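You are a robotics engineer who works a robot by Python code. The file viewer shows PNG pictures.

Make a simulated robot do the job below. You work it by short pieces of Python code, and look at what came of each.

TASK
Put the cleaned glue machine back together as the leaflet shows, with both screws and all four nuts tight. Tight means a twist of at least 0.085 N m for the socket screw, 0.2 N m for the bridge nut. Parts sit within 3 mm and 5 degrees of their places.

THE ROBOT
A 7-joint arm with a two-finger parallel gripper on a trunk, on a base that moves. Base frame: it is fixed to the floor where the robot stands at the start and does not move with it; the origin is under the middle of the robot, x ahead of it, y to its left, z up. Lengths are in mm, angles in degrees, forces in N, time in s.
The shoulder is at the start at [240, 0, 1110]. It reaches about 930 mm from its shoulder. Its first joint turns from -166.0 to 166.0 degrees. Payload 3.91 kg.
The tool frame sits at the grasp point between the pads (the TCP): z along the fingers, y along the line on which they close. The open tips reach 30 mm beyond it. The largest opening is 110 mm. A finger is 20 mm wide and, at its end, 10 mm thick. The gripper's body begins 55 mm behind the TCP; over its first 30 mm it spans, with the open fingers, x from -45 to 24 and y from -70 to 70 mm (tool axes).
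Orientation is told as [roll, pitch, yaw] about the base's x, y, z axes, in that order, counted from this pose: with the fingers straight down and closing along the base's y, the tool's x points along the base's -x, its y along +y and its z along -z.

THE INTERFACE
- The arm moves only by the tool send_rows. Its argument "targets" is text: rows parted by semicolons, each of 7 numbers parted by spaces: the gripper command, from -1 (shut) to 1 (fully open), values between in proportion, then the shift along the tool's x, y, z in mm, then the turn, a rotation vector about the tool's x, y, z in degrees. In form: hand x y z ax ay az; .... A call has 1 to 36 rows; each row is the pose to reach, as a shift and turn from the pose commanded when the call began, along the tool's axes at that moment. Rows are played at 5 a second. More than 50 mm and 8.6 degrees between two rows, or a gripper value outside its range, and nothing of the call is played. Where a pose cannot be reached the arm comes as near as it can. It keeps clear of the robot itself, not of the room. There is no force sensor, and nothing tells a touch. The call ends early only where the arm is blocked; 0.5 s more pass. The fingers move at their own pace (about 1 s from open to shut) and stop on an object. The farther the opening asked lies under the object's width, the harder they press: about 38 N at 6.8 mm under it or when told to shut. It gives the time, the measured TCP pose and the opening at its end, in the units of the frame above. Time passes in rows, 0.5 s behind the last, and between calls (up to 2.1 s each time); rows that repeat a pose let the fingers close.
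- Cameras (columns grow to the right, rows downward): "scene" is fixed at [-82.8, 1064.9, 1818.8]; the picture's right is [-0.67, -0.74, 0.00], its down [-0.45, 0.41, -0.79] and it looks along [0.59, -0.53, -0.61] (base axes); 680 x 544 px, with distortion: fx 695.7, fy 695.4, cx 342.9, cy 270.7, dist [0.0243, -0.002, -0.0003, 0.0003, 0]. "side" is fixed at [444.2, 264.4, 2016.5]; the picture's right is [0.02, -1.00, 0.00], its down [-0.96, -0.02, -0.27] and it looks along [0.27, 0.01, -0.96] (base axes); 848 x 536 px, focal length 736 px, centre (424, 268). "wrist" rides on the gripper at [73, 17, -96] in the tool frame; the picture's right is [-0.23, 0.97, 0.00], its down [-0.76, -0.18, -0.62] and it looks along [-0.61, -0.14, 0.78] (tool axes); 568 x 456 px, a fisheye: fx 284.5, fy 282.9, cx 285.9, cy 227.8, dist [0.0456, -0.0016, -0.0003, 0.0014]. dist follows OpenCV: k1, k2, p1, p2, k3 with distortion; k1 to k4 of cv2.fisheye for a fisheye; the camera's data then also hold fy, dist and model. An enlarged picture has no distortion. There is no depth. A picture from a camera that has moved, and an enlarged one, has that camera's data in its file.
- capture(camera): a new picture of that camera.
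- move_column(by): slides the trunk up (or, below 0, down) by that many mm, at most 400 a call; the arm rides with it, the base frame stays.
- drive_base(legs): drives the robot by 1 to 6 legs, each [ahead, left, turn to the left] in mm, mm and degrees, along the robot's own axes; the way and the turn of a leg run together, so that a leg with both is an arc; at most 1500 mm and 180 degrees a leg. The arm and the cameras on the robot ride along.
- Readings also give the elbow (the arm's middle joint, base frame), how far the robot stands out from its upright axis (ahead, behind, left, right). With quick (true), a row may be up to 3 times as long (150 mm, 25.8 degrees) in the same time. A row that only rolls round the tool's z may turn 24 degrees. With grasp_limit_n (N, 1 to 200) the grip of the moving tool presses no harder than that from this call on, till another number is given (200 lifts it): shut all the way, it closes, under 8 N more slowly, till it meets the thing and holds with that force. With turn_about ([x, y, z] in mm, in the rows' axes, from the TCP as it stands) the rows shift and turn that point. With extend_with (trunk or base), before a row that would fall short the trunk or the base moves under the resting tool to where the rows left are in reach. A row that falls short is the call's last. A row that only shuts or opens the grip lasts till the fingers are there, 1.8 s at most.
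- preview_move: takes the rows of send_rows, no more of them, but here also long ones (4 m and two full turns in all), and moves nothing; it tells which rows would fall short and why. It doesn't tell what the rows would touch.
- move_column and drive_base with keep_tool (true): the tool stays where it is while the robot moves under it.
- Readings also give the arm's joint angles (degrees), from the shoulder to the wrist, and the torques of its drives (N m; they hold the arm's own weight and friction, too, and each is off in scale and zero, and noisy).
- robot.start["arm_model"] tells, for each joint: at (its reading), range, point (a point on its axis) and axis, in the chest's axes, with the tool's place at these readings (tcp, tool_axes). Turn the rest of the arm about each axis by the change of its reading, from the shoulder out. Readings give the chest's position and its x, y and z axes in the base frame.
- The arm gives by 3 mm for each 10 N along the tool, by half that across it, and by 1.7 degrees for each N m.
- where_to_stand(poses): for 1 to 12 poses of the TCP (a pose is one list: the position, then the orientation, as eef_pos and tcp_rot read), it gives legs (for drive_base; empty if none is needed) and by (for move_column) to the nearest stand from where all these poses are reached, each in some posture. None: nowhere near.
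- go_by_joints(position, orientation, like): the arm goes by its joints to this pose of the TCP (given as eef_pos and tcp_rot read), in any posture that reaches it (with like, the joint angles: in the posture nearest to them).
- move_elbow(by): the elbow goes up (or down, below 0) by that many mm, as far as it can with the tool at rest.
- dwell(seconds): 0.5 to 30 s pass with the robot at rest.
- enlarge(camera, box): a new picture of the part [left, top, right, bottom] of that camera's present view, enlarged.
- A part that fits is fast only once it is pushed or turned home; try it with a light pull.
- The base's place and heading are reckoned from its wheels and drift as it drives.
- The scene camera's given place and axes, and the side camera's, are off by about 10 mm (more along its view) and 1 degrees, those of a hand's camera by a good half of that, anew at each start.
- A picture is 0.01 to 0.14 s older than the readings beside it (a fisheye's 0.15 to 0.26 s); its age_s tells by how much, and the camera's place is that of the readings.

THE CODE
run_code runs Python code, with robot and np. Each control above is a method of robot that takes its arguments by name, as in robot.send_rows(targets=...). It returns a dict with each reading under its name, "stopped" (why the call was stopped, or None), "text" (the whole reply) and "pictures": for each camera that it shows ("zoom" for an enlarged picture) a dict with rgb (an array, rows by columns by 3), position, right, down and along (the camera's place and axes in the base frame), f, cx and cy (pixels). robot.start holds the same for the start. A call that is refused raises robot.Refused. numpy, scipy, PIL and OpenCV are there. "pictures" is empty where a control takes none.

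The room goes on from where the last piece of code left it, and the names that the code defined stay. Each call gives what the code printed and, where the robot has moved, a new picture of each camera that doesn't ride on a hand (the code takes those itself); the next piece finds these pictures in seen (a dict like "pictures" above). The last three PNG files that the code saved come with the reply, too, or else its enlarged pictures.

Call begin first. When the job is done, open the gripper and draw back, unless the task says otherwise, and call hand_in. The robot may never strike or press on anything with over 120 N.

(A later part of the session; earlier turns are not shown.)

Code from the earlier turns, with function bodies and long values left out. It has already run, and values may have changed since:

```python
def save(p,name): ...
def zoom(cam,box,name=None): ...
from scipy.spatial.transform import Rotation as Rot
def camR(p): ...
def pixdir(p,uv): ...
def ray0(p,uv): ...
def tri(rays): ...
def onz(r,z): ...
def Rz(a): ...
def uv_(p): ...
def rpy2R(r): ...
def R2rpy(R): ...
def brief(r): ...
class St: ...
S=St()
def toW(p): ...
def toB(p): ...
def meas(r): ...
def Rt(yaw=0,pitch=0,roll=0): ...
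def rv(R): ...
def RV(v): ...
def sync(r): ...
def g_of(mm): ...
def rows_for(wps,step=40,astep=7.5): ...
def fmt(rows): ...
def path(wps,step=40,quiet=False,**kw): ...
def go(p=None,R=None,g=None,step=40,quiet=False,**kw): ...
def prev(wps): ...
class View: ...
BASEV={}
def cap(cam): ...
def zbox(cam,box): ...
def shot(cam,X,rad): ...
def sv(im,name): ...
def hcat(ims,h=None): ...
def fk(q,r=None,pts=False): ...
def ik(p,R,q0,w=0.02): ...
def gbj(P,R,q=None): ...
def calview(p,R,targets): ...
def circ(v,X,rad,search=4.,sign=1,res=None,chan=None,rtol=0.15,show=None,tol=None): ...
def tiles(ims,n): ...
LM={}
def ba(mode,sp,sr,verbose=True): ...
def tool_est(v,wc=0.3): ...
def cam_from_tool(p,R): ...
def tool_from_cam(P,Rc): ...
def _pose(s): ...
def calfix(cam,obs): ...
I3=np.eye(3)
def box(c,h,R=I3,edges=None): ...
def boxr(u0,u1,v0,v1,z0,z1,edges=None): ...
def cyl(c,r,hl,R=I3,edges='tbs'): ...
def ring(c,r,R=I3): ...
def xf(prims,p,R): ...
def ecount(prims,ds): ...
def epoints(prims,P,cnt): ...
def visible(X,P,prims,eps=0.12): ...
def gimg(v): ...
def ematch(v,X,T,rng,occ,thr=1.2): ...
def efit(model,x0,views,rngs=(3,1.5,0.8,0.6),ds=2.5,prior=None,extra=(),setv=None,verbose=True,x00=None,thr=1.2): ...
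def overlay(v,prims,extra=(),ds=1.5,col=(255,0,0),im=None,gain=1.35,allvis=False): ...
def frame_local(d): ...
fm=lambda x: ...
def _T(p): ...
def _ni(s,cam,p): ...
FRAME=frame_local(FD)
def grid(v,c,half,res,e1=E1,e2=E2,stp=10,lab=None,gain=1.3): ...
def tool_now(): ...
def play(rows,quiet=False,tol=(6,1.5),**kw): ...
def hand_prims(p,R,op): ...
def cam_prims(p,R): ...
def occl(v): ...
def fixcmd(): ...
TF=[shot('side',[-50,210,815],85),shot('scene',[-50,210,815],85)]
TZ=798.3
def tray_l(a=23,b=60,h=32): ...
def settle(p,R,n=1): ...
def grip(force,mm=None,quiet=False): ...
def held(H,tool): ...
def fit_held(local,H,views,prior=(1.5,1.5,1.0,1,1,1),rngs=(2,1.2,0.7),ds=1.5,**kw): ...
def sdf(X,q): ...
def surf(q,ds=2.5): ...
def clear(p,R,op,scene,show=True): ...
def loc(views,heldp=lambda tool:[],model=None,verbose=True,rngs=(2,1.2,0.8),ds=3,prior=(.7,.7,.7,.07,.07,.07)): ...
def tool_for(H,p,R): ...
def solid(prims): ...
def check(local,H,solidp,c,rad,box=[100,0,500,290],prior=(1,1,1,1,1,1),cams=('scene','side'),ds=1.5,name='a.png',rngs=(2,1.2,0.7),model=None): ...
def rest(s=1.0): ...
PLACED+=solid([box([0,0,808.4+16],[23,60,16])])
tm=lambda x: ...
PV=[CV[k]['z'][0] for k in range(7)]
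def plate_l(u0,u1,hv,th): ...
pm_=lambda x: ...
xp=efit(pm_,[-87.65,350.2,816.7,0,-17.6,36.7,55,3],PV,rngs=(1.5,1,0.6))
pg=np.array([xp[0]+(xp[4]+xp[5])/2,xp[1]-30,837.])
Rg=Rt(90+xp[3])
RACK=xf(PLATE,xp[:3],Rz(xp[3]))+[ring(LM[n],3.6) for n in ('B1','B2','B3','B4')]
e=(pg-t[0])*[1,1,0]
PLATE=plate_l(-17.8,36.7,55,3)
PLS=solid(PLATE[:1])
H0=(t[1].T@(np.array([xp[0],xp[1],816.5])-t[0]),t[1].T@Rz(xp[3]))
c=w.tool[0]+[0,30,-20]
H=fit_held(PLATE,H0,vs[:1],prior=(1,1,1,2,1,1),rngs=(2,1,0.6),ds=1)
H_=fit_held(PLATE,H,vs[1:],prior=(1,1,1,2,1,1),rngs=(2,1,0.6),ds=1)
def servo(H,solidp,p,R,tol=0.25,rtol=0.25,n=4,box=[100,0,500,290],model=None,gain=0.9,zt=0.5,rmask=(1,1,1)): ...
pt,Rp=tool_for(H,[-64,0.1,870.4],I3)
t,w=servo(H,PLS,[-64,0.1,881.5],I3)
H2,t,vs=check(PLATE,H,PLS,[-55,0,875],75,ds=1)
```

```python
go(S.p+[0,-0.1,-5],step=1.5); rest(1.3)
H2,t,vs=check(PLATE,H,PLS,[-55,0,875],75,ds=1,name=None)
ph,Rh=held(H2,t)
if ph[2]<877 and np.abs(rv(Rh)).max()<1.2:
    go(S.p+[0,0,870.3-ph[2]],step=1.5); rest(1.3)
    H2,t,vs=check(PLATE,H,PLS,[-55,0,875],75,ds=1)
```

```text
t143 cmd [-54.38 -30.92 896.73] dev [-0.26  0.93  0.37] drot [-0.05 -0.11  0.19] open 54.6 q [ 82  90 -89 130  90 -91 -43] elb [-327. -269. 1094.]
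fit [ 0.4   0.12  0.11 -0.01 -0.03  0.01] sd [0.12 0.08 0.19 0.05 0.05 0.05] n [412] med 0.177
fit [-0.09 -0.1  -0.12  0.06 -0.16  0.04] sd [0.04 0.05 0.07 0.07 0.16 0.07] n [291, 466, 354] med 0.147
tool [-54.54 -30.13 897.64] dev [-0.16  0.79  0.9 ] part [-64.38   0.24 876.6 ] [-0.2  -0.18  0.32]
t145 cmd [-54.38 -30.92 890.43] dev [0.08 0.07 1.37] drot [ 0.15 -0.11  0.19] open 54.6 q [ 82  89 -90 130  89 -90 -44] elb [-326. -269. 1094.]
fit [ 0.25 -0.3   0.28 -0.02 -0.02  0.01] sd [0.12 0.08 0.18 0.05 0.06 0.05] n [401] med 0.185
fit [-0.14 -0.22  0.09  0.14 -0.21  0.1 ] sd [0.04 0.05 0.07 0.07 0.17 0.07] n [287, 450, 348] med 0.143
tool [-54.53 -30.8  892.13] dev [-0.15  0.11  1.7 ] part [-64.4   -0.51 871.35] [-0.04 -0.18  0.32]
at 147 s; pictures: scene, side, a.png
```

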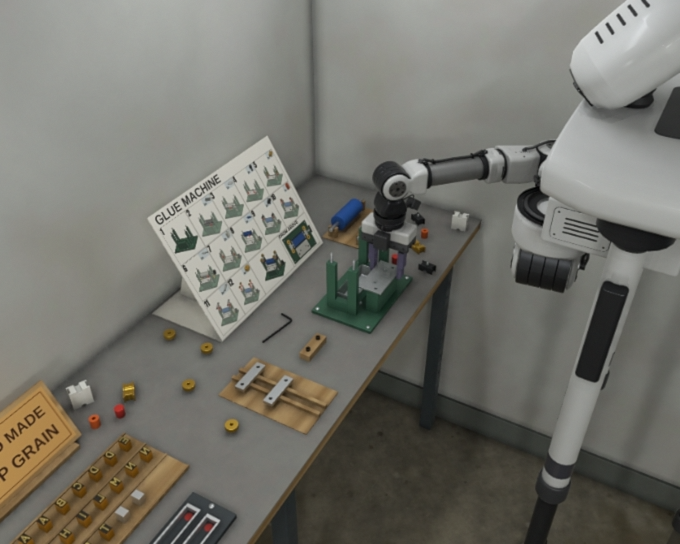

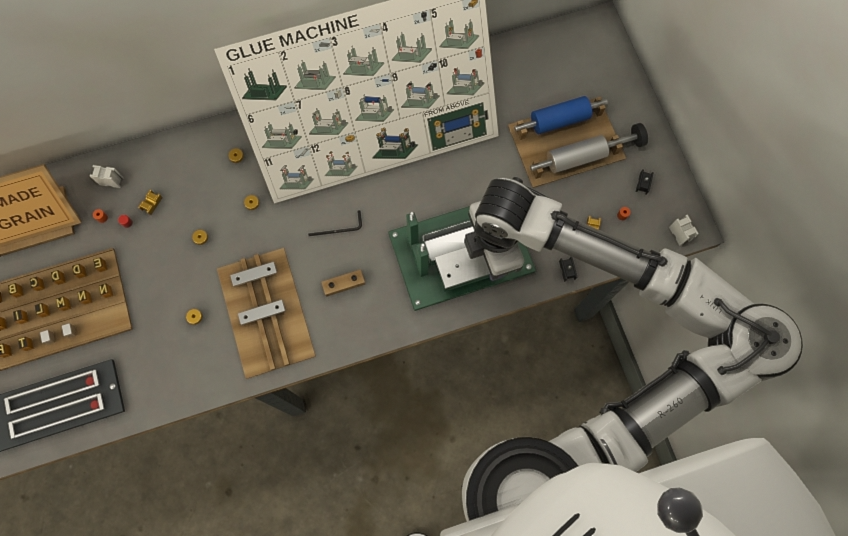

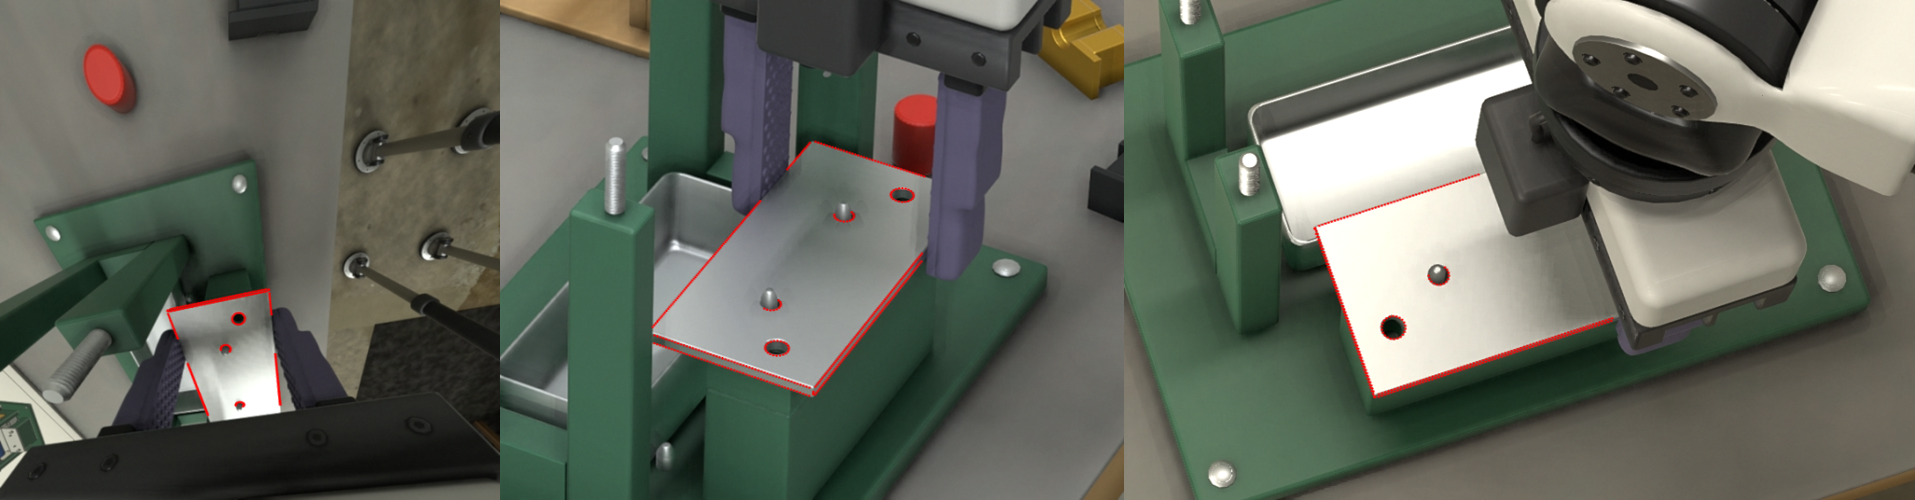

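```python
go(S.p+[0.3,0.4,-0.5]); rest(1.3)
H2,t,vs=check(PLATE,H,PLS,[-55,0,875],75,ds=1,name=None)
path([(None,None,g_of(64)),(None,)]); rest(0.7)
path([(S.p+[0,0,25],None,None,8),(S.p+[0,0,110],),([-50,0,1005],Rt(0),g_of(70))]); rest(1.3)
w=zbox('wrist',[150,20,450,260]); t=loc([w],lambda t:xf(PLS,[-64,0,870.5],I3)); vs=[w,shot('scene',[-55,0,875],75),shot('side',[-55,0,875],75)]
m=lambda x:xf(PLATE,x[:3],RV(x[3:])); x=efit(m,[-64,0,870.6,0,0,0],vs,rngs=(1.5,1,0.6),ds=1,extra=FRAME+PLACED); XPL=x.copy()
sv(hcat([overlay(q,m(x),extra=FRAME) for q in vs],500),'a.png')
```

```text
t147 cmd [-54.08 -30.52 889.93] dev [-0.63 -0.29  1.87] drot [ 0.05 -0.11  0.09] open 54.6 q [ 82  89 -90 130  89 -90 -44] elb [-326. -269. 1094.]
fit [ 0.19 -0.44  0.42 -0.03 -0.03  0.01] sd [0.12 0.08 0.18 0.05 0.06 0.05] n [402] med 0.19
fit [-0.16 -0.23  0.11  0.15 -0.22  0.11] sd [0.04 0.05 0.07 0.07 0.17 0.07] n [284, 452, 348] med 0.142
tool [-54.5  -30.8  892.09] dev [-0.42 -0.28  2.16] part [-64.38  -0.52 871.33] [-0.04 -0.18  0.33]
t149 cmd [-54.08 -30.52 889.93] dev [-0.29 -0.83  1.57] drot [ 0.05 -0.11  0.09] open 63.6 q [ 82  89 -90 130  89 -90 -44] elb [-329. -270. 1092.]
t154 cmd [ -50.    0. 1005.] dev [-0.75 -0.75  1.5 ] drot [ 0.1  -0.3  -0.31] open 69.7 q [ 80 109 -80 127 111 -87  48] elb [-316. -244. 1221.]
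fit [-0.42 -0.78  0.11 -0.07 -0.01  0.05] sd [0.13 0.14 0.15 0.04 0.04 0.04] n [692] med 0.21
fit [-64.57  -0.42 871.4   -0.01  -0.44   0.18] sd [0.04 0.05 0.08 0.07 0.15 0.06] n [512, 551, 374] med 0.146
at 155 s; pictures: scene, side, a.png
```

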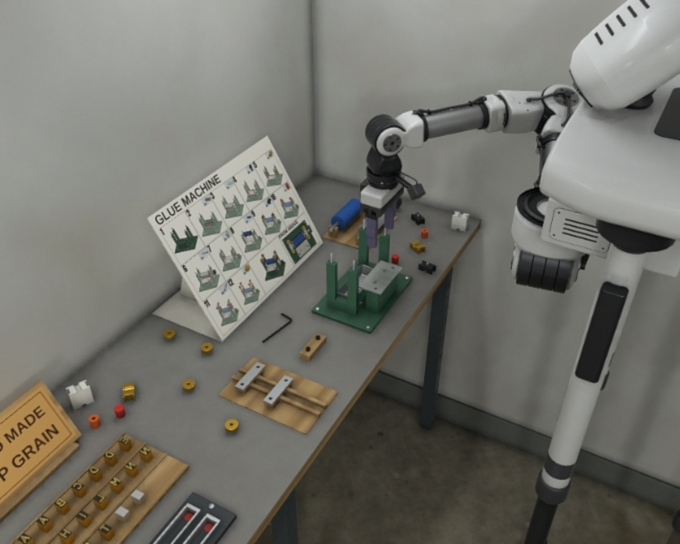

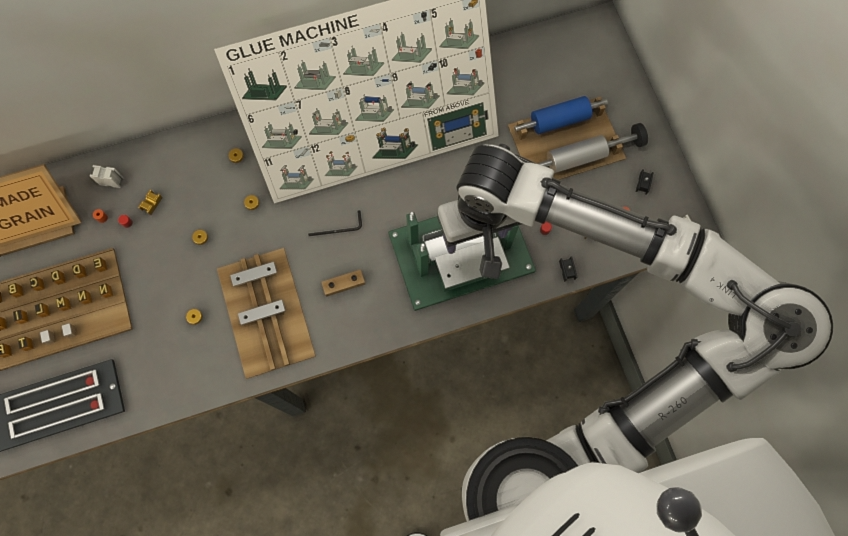

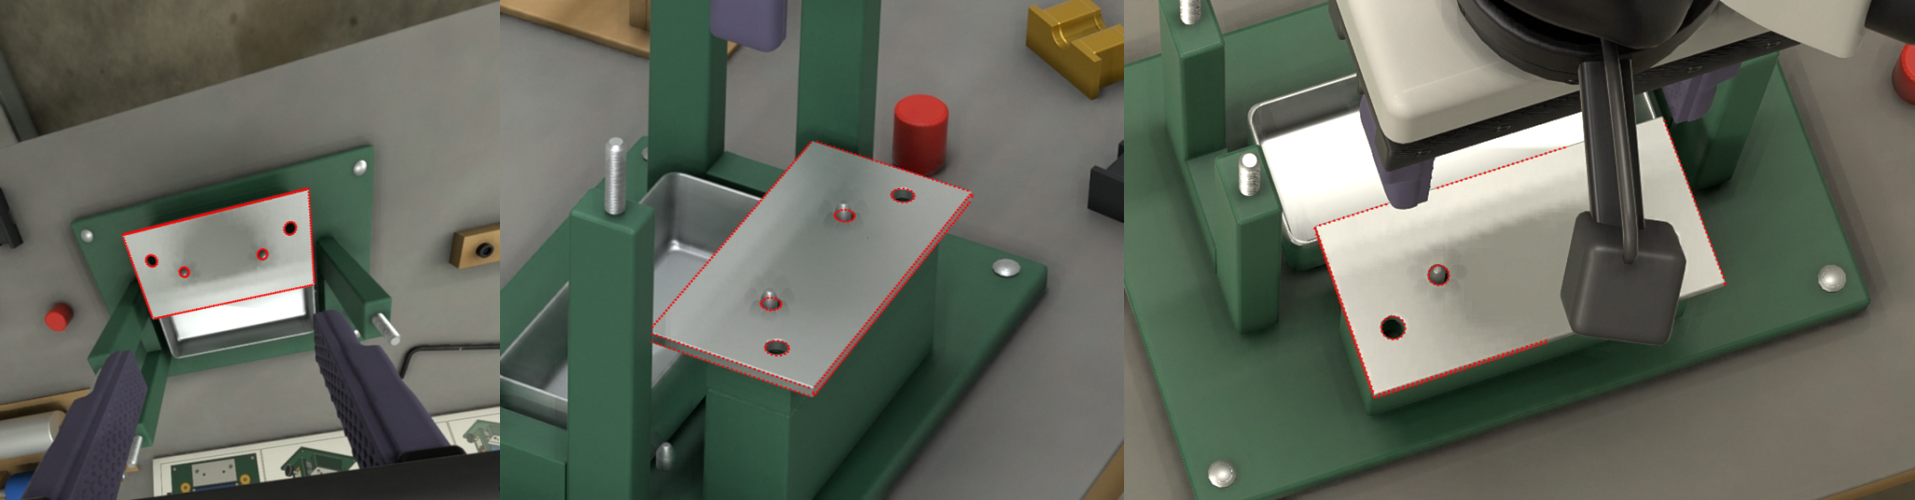

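```python
PLATE=plate_l(-17.8,36.7,55,4); PLATE_W=xf(PLATE,XPL[:3],Rz(XPL[5]))
PLACED+=solid(PLATE_W[:1])
FR2=FRAME+[dict(PLATE_W[0],e='top')]+PLATE_W[1:3]
path([([-30,190,1005],Rt(0),g_of(22)),([-10,190,890],)]); rest(1.3)
w=shot('wrist',[-10,210,815],45); w0=cap('wrist'); t=loc([w0,w],model=FR2)
SV=[w,shot('scene',[-10,210,815],42),shot('side',[-10,210,815],42)]
def hm(x): return [box([x[0],x[1],(x[3]+TZ)/2],[x[4],x[5],(x[3]-TZ)/2],Rz(x[2]),edges='nobot')]+[cyl([x[6+2*i],x[7+2*i],x[3]+x[11]/2],x[10],x[11]/2,edges='tbs') for i in (0,1)]
xh=efit(hm,[-10,210,0,814.3,11.7,34.5,-10,190,-10,230,5,6],SV,rngs=(2.5,1.5,1,0.6),ds=1)
sv(hcat([overlay(q,hm(xh),ds=1.5) for q in SV],500),'a.png')
```

```text
t157 cmd [-10. 190. 890.] dev [-0.15 -0.87  1.  ] drot [ 0.1  -0.1   0.19] open 21.7 q [ 45  99 -96 122  95 -80  75] elb [-134. -146. 1152.]
fit [-0.28  0.63  1.36 -0.01 -0.04 -0.  ] sd [0.14 0.14 0.2  0.06 0.04 0.05] n [601, 0] med 0.283
fit [-11.   210.9    0.03 816.48  10.95  34.92  -8.32 190.38  -8.38 230.54   4.43   3.88] sd [0.1  0.09 0.19 0.15 0.08 0.08 0.18 0.15 0.17 0.14 0.08 0.32] n [216, 166, 148] med 0.097
at 159 s; pictures: scene, side, a.png
```

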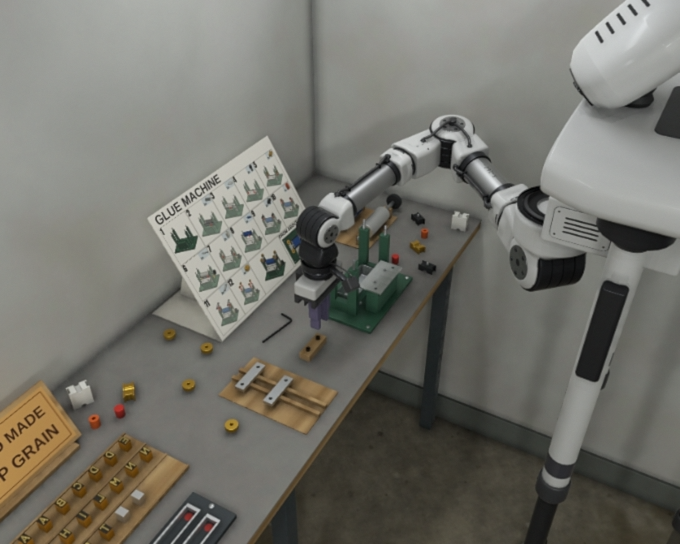

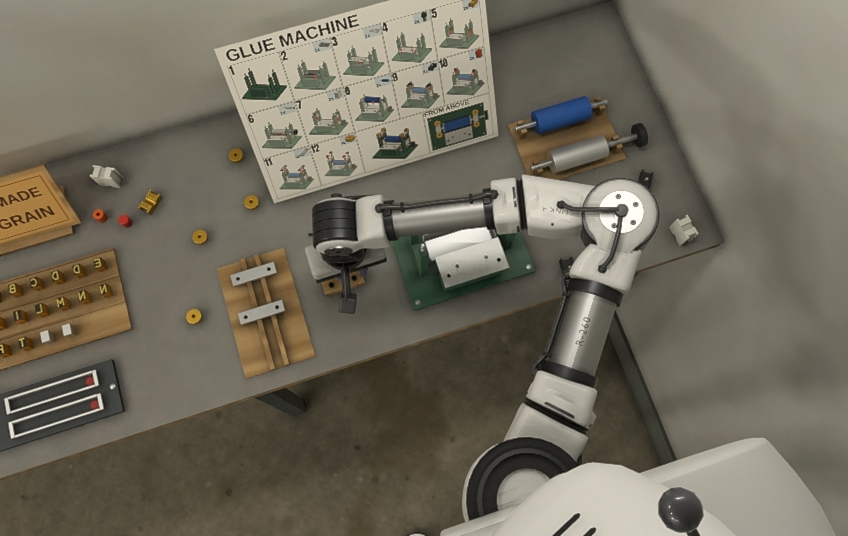

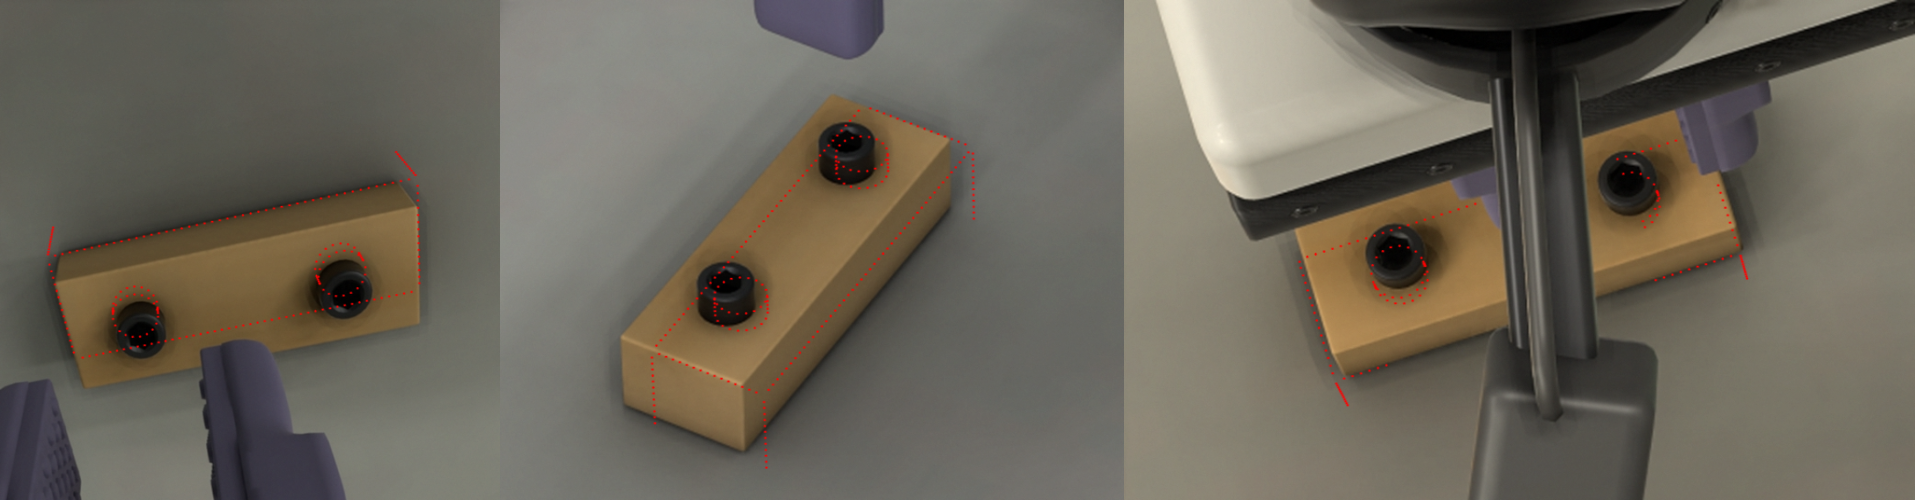

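```python
xh=efit(hm,[-5,210.2,0,815.5,12,35,-5,190.2,-5,230.2,5,6],SV,rngs=(2,1.5,1,0.6),ds=1)
xh2=efit(hm,xh,SV[1:]+TF,rngs=(1,0.6),ds=1)
sv(hcat([overlay(q,hm(xh),ds=1.5) for q in SV],500),'a.png')
```

```text
fit [ -5.39 210.44   0.09 816.02  11.94  34.7   -5.2  190.07  -5.24 230.07   4.81   5.52] sd [0.08 0.08 0.12 0.13 0.05 0.07 0.11 0.11 0.1  0.09 0.05 0.2 ] n [229, 360, 177] med 0.086
fit [ -5.3  210.24   0.06 815.93  11.91  34.85  -5.17 190.09  -5.19 230.1    4.78   5.73] sd [0.05 0.05 0.08 0.09 0.03 0.05 0.08 0.08 0.08 0.07 0.04 0.15] n [356, 180, 358, 357] med 0.064
at 159 s; pictures: a.png
```

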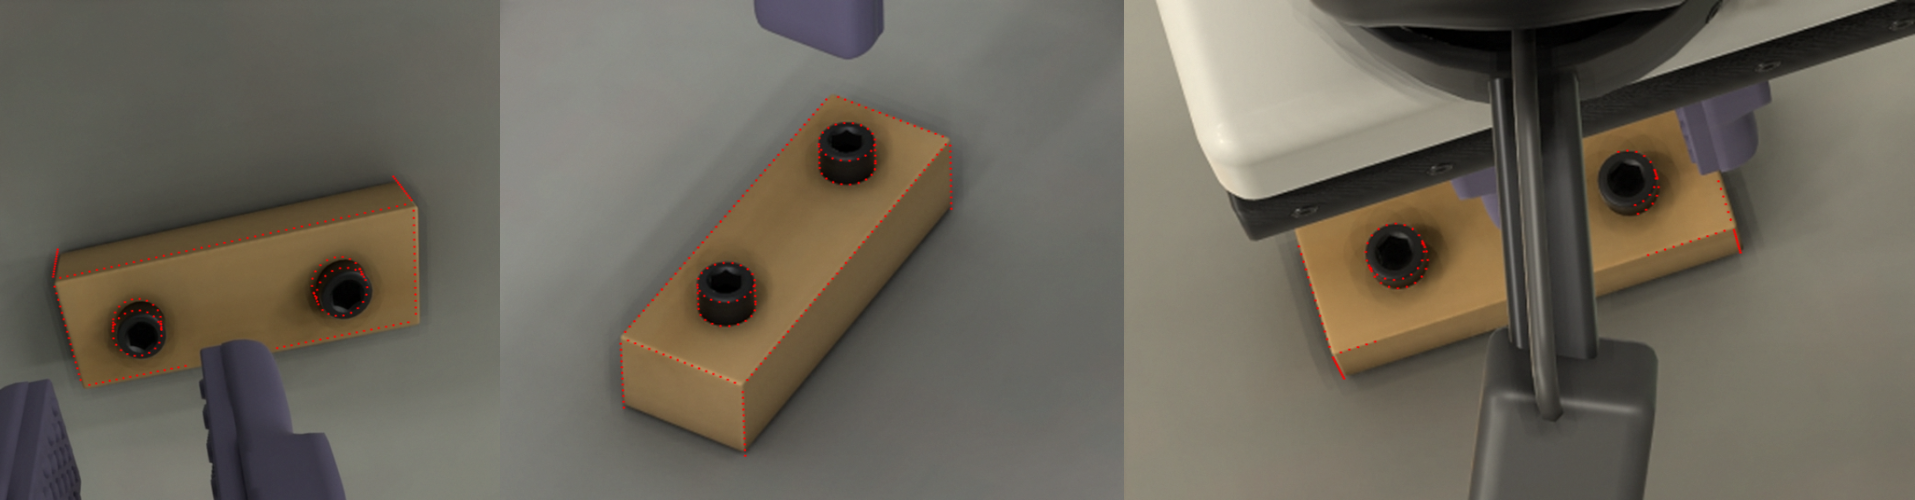

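```python
HOLD=[box([-5.3,210.25,(816.05+TZ)/2],[11.93,34.85,(816.05-TZ)/2],Rz(0.07),edges='nobot')]
SCR0=[np.array([-5.2,190.1,816.05]),np.array([-5.2,230.1,816.05])]
def head(p): return cyl(np.array(p)+[0,0,2.9],4.85,2.9)
def servo_tool(p,R,model,tol=0.3,rtol=0.3,n=4,box=[100,0,500,290],gain=0.75,zt=0.5,ds=1.5,heldp=lambda t:[]):
    for i in range(n):
        rest(1.3); w=zbox('wrist',box); t=loc([w],heldp,verbose=False,model=model,ds=ds)
        e=np.array(p,float)-t[0]; er=rv(R@t[1].T); print(' servo err',e,er)
        if (np.abs(e[:2]).max()<tol and abs(e[2])<zt and np.abs(er).max()<rtol) or i==n-1: break
        go(S.p+e*gain,RV(er*gain*(np.abs(er)>rtol*.7))@S.R,quiet=True)
    return t,w
go(SCR0[0]+[0,0,34],Rt(0),g_of(20),step=12)
MH=FR2+HOLD+[head(p) for p in SCR0]
t,w=servo_tool(SCR0[0]+[0,0,34],Rt(0),MH)
vs=[shot('scene',t[0]-[0,0,20],38),zbox('wrist',[230,130,350,230])]
for q in vs: q.tool=t
def fing(x,op): return [boxr(x[0]-x[3],x[0]+x[3],x[1]+s*(op/2),x[1]+s*(op/2+x[4]),2,x[2]) for s in (-1,1)]
sv(hcat([overlay(q,xf(fing([0,0,30,10,10],S.last['opening']),*t)+HOLD+[head(p) for p in SCR0],allvis=True) for q in vs],600),'a.png')
```

```text
t160 cmd [ -5.2  190.1  850.05] dev [-0.73  0.53  1.45] drot [0.1  0.   0.19] open 19.8 q [  44   96 -101  120   90  -78   76] elb [-127. -144. 1132.]
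 servo err [ 0.5  -0.07 -1.77] [-0.04 -0.01 -0.16]
 servo err [-0.43 -0.52 -0.74] [-0.05 -0.05 -0.17]
 servo err [ 0.5  -0.05  0.17] [-0.08 -0.02 -0.16]
 servo err [-0.82  0.36  0.13] [-0.11  0.01 -0.16]
at 167 s; pictures: scene, side, a.png
```

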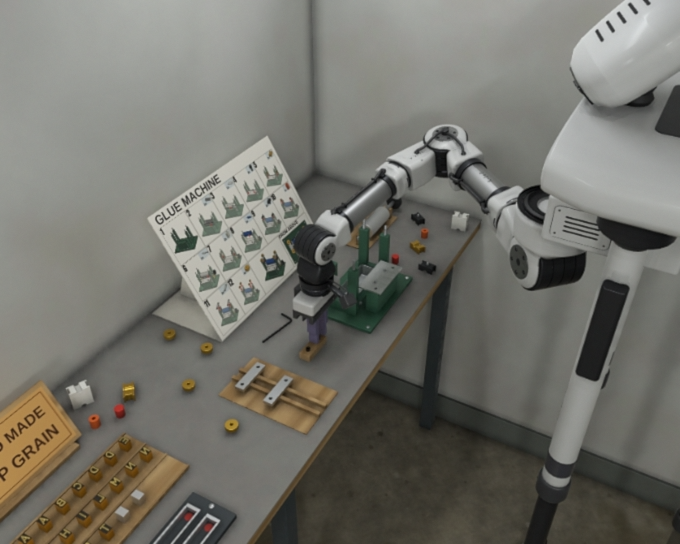

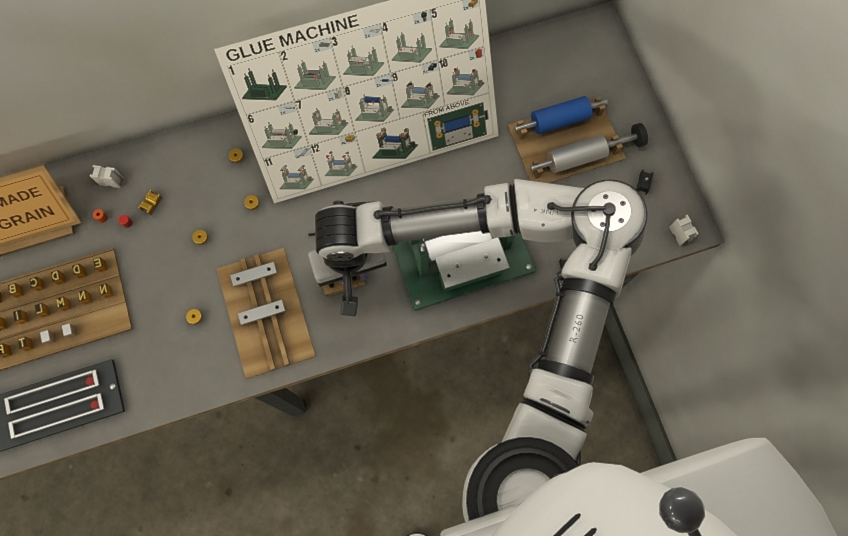

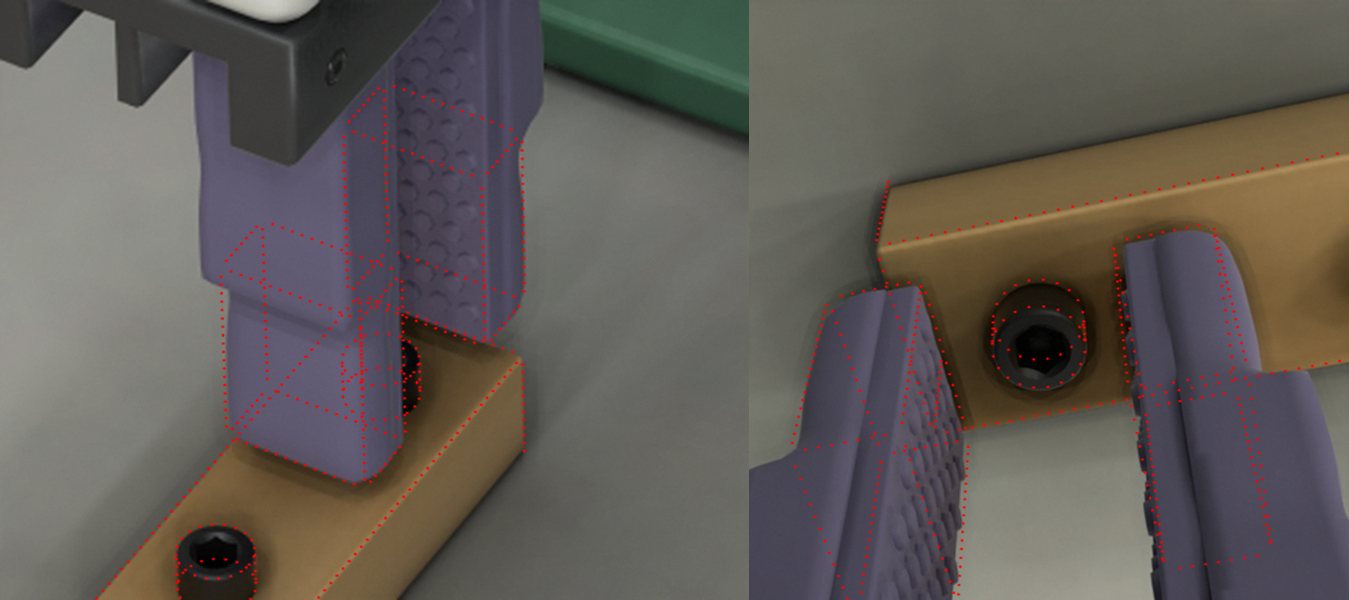

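```python
SLOG=[]
def corr(e,tol): 
    a=np.abs(e); return np.sign(e)*np.where(a<tol*0.6,0,np.maximum(0.35*a,a-0.55))
def servo_gen(measure,p,R,tol=0.3,rtol=0.3,n=6,zt=0.5,rmask=(1,1,1)):
    last=None
    for i in range(n):
        rest(1.3); t,(ph,Rh),w=measure()
        if last is not None: SLOG.append((last[0],t[0]-last[1],last[2],rv(t[1]@last[3].T)))
        e=np.array(p,float)-ph; er=rv(R@Rh.T)*rmask; print(' servo err',e,er)
        if (np.abs(e[:2]).max()<tol and abs(e[2])<zt and np.abs(er).max()<rtol) or i==n-1: break
        c=corr(e,np.array([tol,tol,zt])); cr=np.sign(er)*np.where(np.abs(er)<rtol*.7,0,np.maximum(.4*np.abs(er),np.abs(er)-0.25)); dR=RV(cr); dp=c+(dR-I3)@(t[0]-ph)
        last=(dp,t[0],cr,t[1]); go(S.p+dp,dR@S.R,quiet=True)
    return t,w
def servo_tool(p,R,model,box=[100,0,500,290],ds=1.5,heldp=lambda t:[],**kw):
    def m():
        w=zbox('wrist',box); t=loc([w],heldp,verbose=False,model=model,ds=ds); return t,t,w
    return servo_gen(m,p,R,**kw)
def servo(H,solidp,p,R,box=[100,0,500,290],model=None,ds=2,**kw):
    def m():
        w=zbox('wrist',box); t=loc([w],lambda t:xf(solidp,*held(H,t)),verbose=False,model=model or FR2,ds=ds); return t,held(H,t),w
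    return servo_gen(m,p,R,**kw)
go(S.p+[-0.3,0.1,-2.8],step=1.5)
t,w=servo_tool(SCR0[0]+[0,0,30.8],Rt(0),MH,zt=0.35)
for s in SLOG: print(*s)
sv(zbox('wrist',[230,130,350,230]),'a.png')
```

```text
t168 cmd [ -5.07 189.72 845.49] dev [0.41 0.89 0.91] drot [0.1  0.   0.19] open 19.8 q [  44   96 -101  120   89  -77   76] elb [-126. -140. 1131.]
 servo err [-0.72  0.39  0.52] [-0.11 -0.02 -0.19]
 servo err [-0.71  0.39  0.51] [-0.11 -0.02 -0.19]
 servo err [ 0.21  0.86 -0.51] [-0.13  0.01 -0.19]
 servo err [-0.73  0.36  0.55] [-0.09 -0.02 -0.17]
 servo err [-0.7   0.35  0.52] [-0.08 -0.01 -0.17]
 servo err [ 0.18  0.85 -0.46] [-0.08  0.01 -0.16]
[-0.25  0.14  0.18] [-0.01 -0.01  0.01] [-0. -0. -0.] [-0.  0. -0.]
[-0.25  0.14  0.18] [-0.91 -0.47  1.02] [-0. -0. -0.] [ 0.02 -0.03  0.01]
[ 0.07  0.31 -0.18] [ 0.94  0.5  -1.06] [-0.  0. -0.] [-0.04  0.03 -0.02]
[-0.25  0.13  0.19] [-0.03  0.01  0.03] [-0. -0. -0.] [-0.   -0.01 -0.  ]
[-0.24  0.12  0.18] [-0.88 -0.5   0.98] [-0. -0. -0.] [ 0.   -0.02 -0.01]
at 177 s; pictures: scene, side, a.png
```

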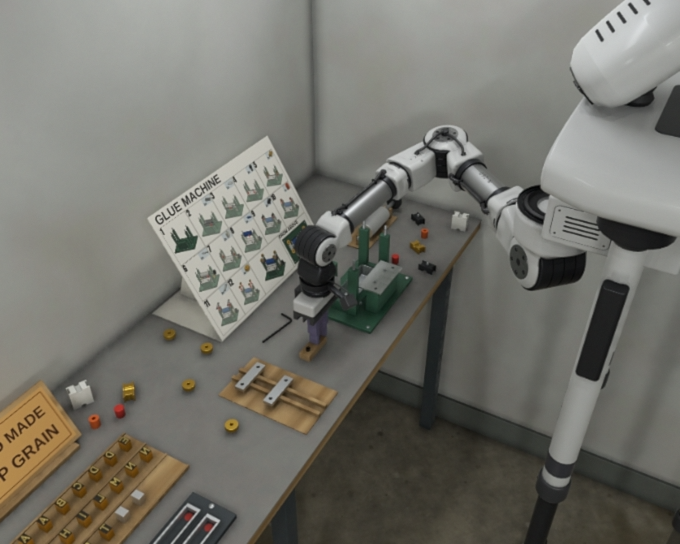

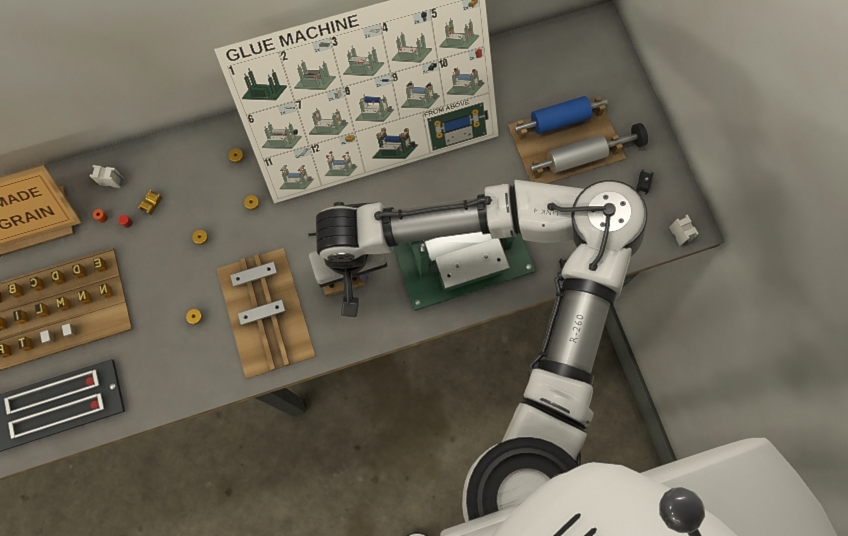

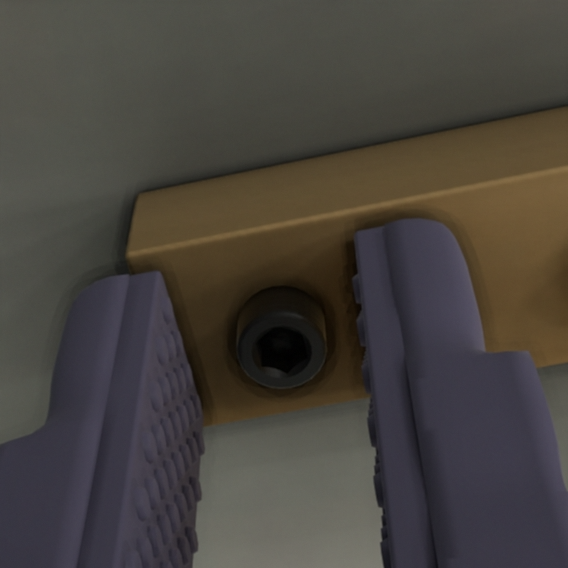

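```python
RNG=np.random.default_rng(1)
def servo_gen(measure,p,R,tol=0.35,rtol=0.4,n=8,zt=0.6,rmask=(1,1,1),dith=0.1,zdith=0.15):
    goals=[];p=np.array(p,float); tl=np.broadcast_to(tol,2)
    for i in range(n):
        rest(1.2); t,(ph,Rh),w=measure()
        e=p-ph; er=rv(R@Rh.T)*rmask; print('  err',e,er)
        k=1+0.08*i
        if (np.all(np.abs(e[:2])<tl*k) and abs(e[2])<zt*k and np.abs(er).max()<rtol*k) or i==n-1: break
        dR=RV(er); goals.append((S.p+e+(dR-I3)@(t[0]-ph),dR@S.R))
        if np.abs(e).max()>3: goals=goals[-1:]
        gp=np.mean([g[0] for g in goals],0); gR=Rot.from_matrix([g[1] for g in goals]).mean().as_matrix()
        if np.abs(e).max()>3: goals=[]
        dR=RV(RNG.normal(0,dith,3)*[1,1,.5]*(i>0))
        go(gp+(dR-I3)@(t[0]-ph)+RNG.normal(0,1,3)*[.15,.15,zdith]*(i>0),dR@gR,quiet=True)
    return t,w
t,w=servo_tool(SCR0[0]+[0,0,30.9],Rt(0),MH,tol=(0.3,0.5),zt=0.5)
```

```text
err [ 0.19  0.83 -0.38] [-0.09  0.   -0.16]
  err [ 0.65 -0.1  -0.3 ] [-0.04 -0.01 -0.14]
  err [-0.19 -0.55 -0.36] [-0.08  0.02 -0.18]
at 182 s; pictures: scene, side, 311_zoom.png, 314_zoom.png, 317_zoom.png
```

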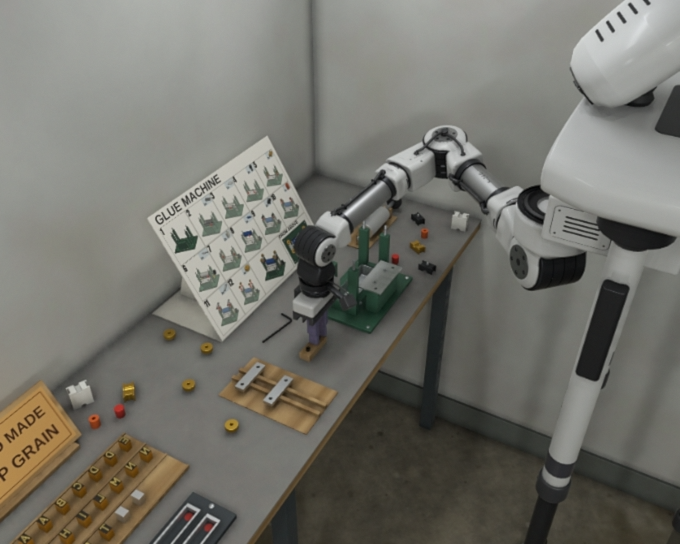

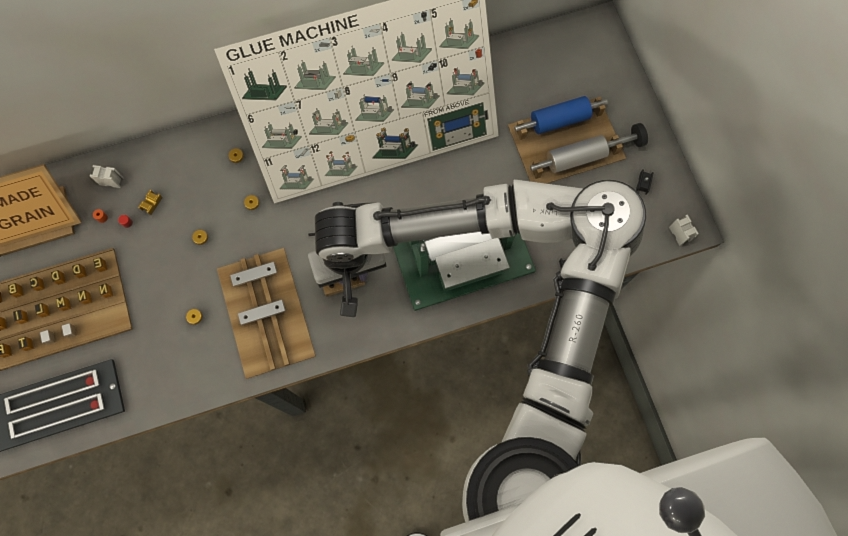

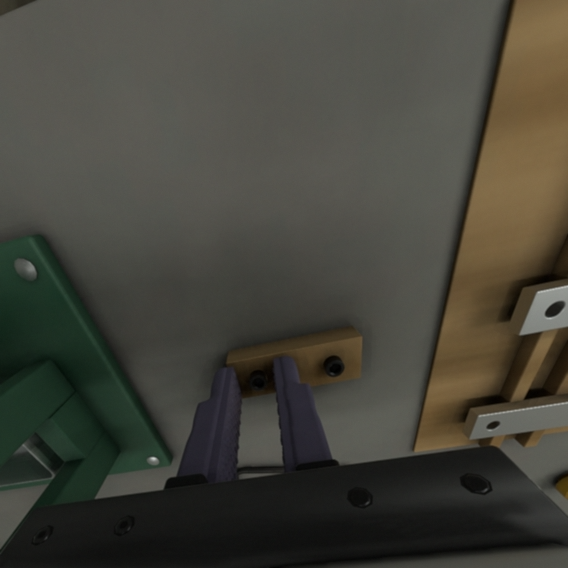

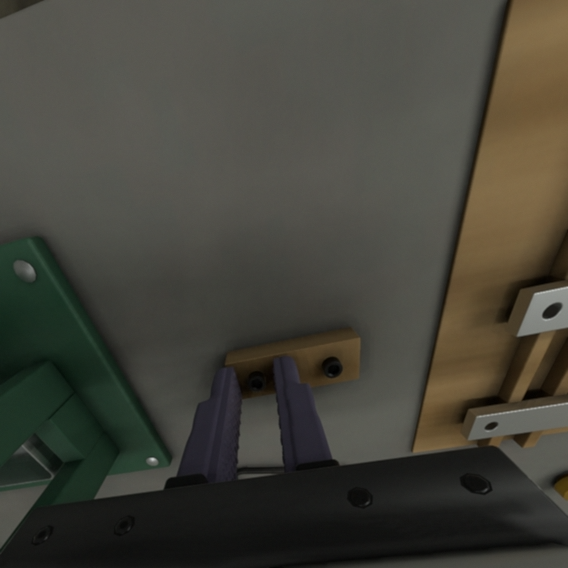

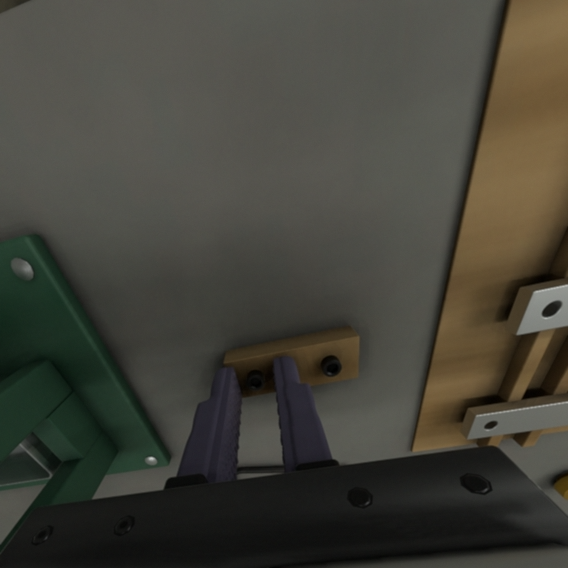

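```python
grip(7); rest(0.7); grip(20); rest(0.5)
w=zbox('wrist',[100,0,500,290]); tg=loc([w],model=MH,ds=1.5); print(tg[0]-SCR0[0])
path([(S.p+[0,0,16],None,None,2),(S.p+[0,0,40],None,None,8)]); rest(1.2)
w=zbox('wrist',[100,0,500,290]); t=loc([w],model=FR2+HOLD+[head(SCR0[1])],ds=1.5)
vs=[zbox('wrist',[245,130,335,220]),shot('scene',t[0]-[0,0,32],25)]
for q in vs: q.tool=t
H0=(tg[1].T@(SCR0[0]-tg[0])*[1,0,1],tg[1].T@I3); print(H0[0])
def screw_l(L=12): return [head([0,0,0]),cyl([0,0,-L/2],2.9,L/2)]
sv(hcat([overlay(q,xf(screw_l(),*held(H0,t)),ds=1) for q in vs],600),'a.png')
```

```text
t184 cmd [ -5.44 191.34 845.6 ] dev [ 0.72 -0.29  1.4 ] drot [ 0.16 -0.06 -0.2 ] open 8.9 q [  44   96 -101  120   89  -77   76] elb [-126. -141. 1134.]
t186 cmd [ -5.44 191.34 845.6 ] dev [ 0.72 -0.29  1.4 ] drot [ 0.16 -0.06 -0.2 ] open 8.8 q [  44   96 -101  120   89  -77   76] elb [-126. -141. 1134.]
fit [-0.03 -0.14  0.26 -0.01  0.04  0.07] sd [0.09 0.09 0.13 0.05 0.05 0.04] n [653] med 0.208
[ 0.22  0.6  31.22]
t189 cmd [ -5.44 191.34 885.6 ] dev [ 0.74 -1.14 -0.4 ] drot [ 0.06 -0.06 -0.2 ] open 8.8 q [ 45  98 -97 121  94 -80  76] elb [-128. -141. 1153.]
fit [ 0.06 -0.27  0.23 -0.03  0.03  0.05] sd [0.08 0.1  0.15 0.05 0.05 0.03] n [914] med 0.164
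[ 0.24 -0.   31.22]
at 190 s; pictures: scene, side, a.png
```

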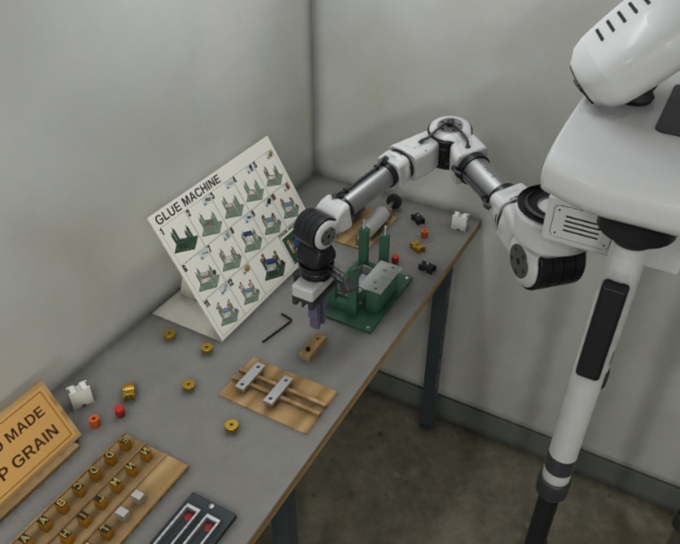

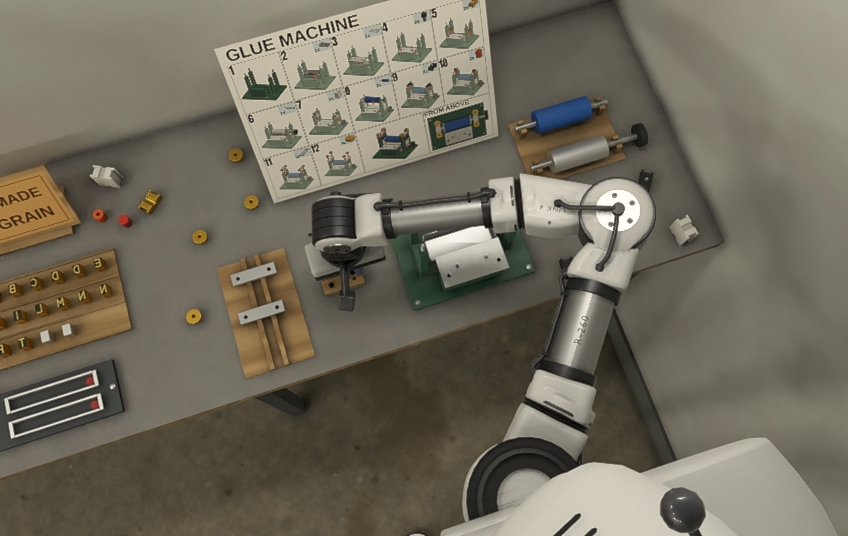

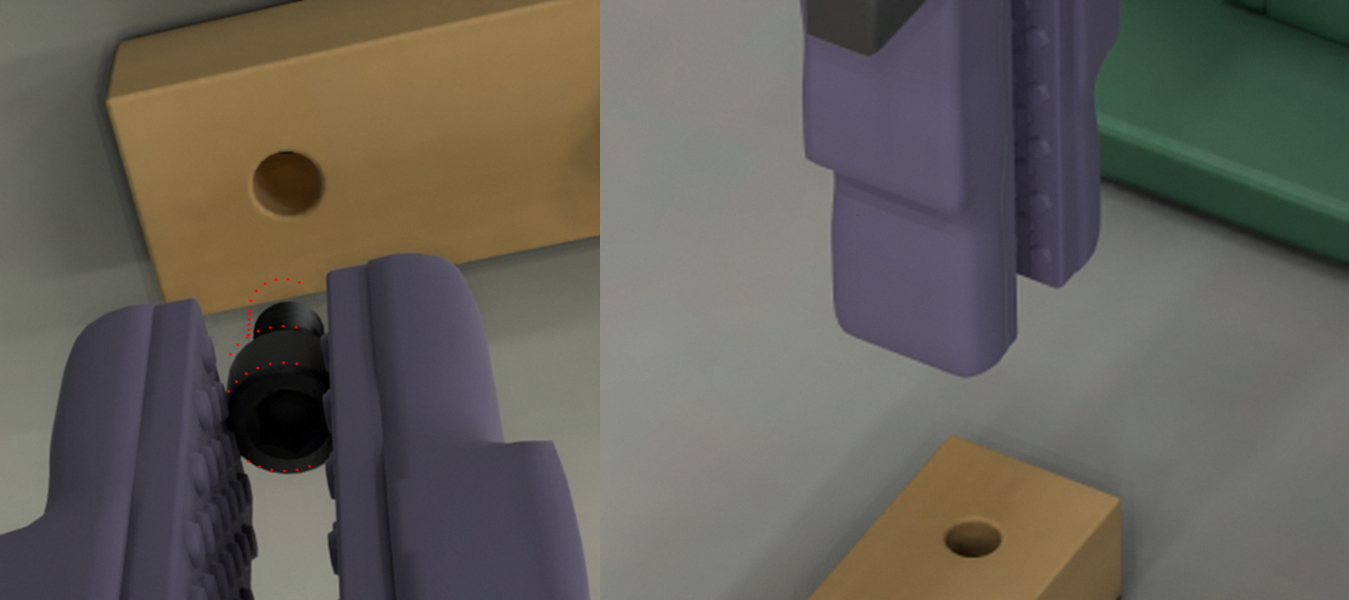

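```python
def profile(p=(-40,230,960.),cz=32,half=(18,18),rad=24,res=0.06,angs=(0,90),model=None):
    p=np.array(p,float); d=p-BASEV['scene'][0].pose()[0]; d/=np.linalg.norm(d)
    z=np.array([0,0,-1.]); z-=d*(z@d); z/=np.linalg.norm(z); Ra=np.c_[np.cross(-d,z),-d,z]; out=[]
    for ang in angs:
        go(p,Ra@RV([0,0,ang]),quiet=True); rest(1.2); w=cap('wrist'); w.pose(); t=w.tool
        v=shot('scene',t[0]+t[1]@[0,0,cz],rad); v.tool=t; out.append((v,ang))
    return out
go(S.p+[-20,30,70]); 
pr=profile()
ims=[]
for v,ang in pr:
    t=v.tool; ims.append(grid(v,t[0]+t[1]@[0,0,32],(18,18),0.06,t[1][:,0 if ang==0 else 1],t[1][:,2],stp=5,lab=(0,32),gain=1.7))
sv(hcat(ims),'a.png')
```

```text
t191 cmd [-25.44 221.34 955.6 ] dev [-0.41 -1.16  0.2 ] drot [ 0.06 -0.06 -0.2 ] open 8.8 q [ 42 104 -88 122 103 -84  80] elb [-126. -126. 1187.]
at 197 s; pictures: scene, side, a.png
```

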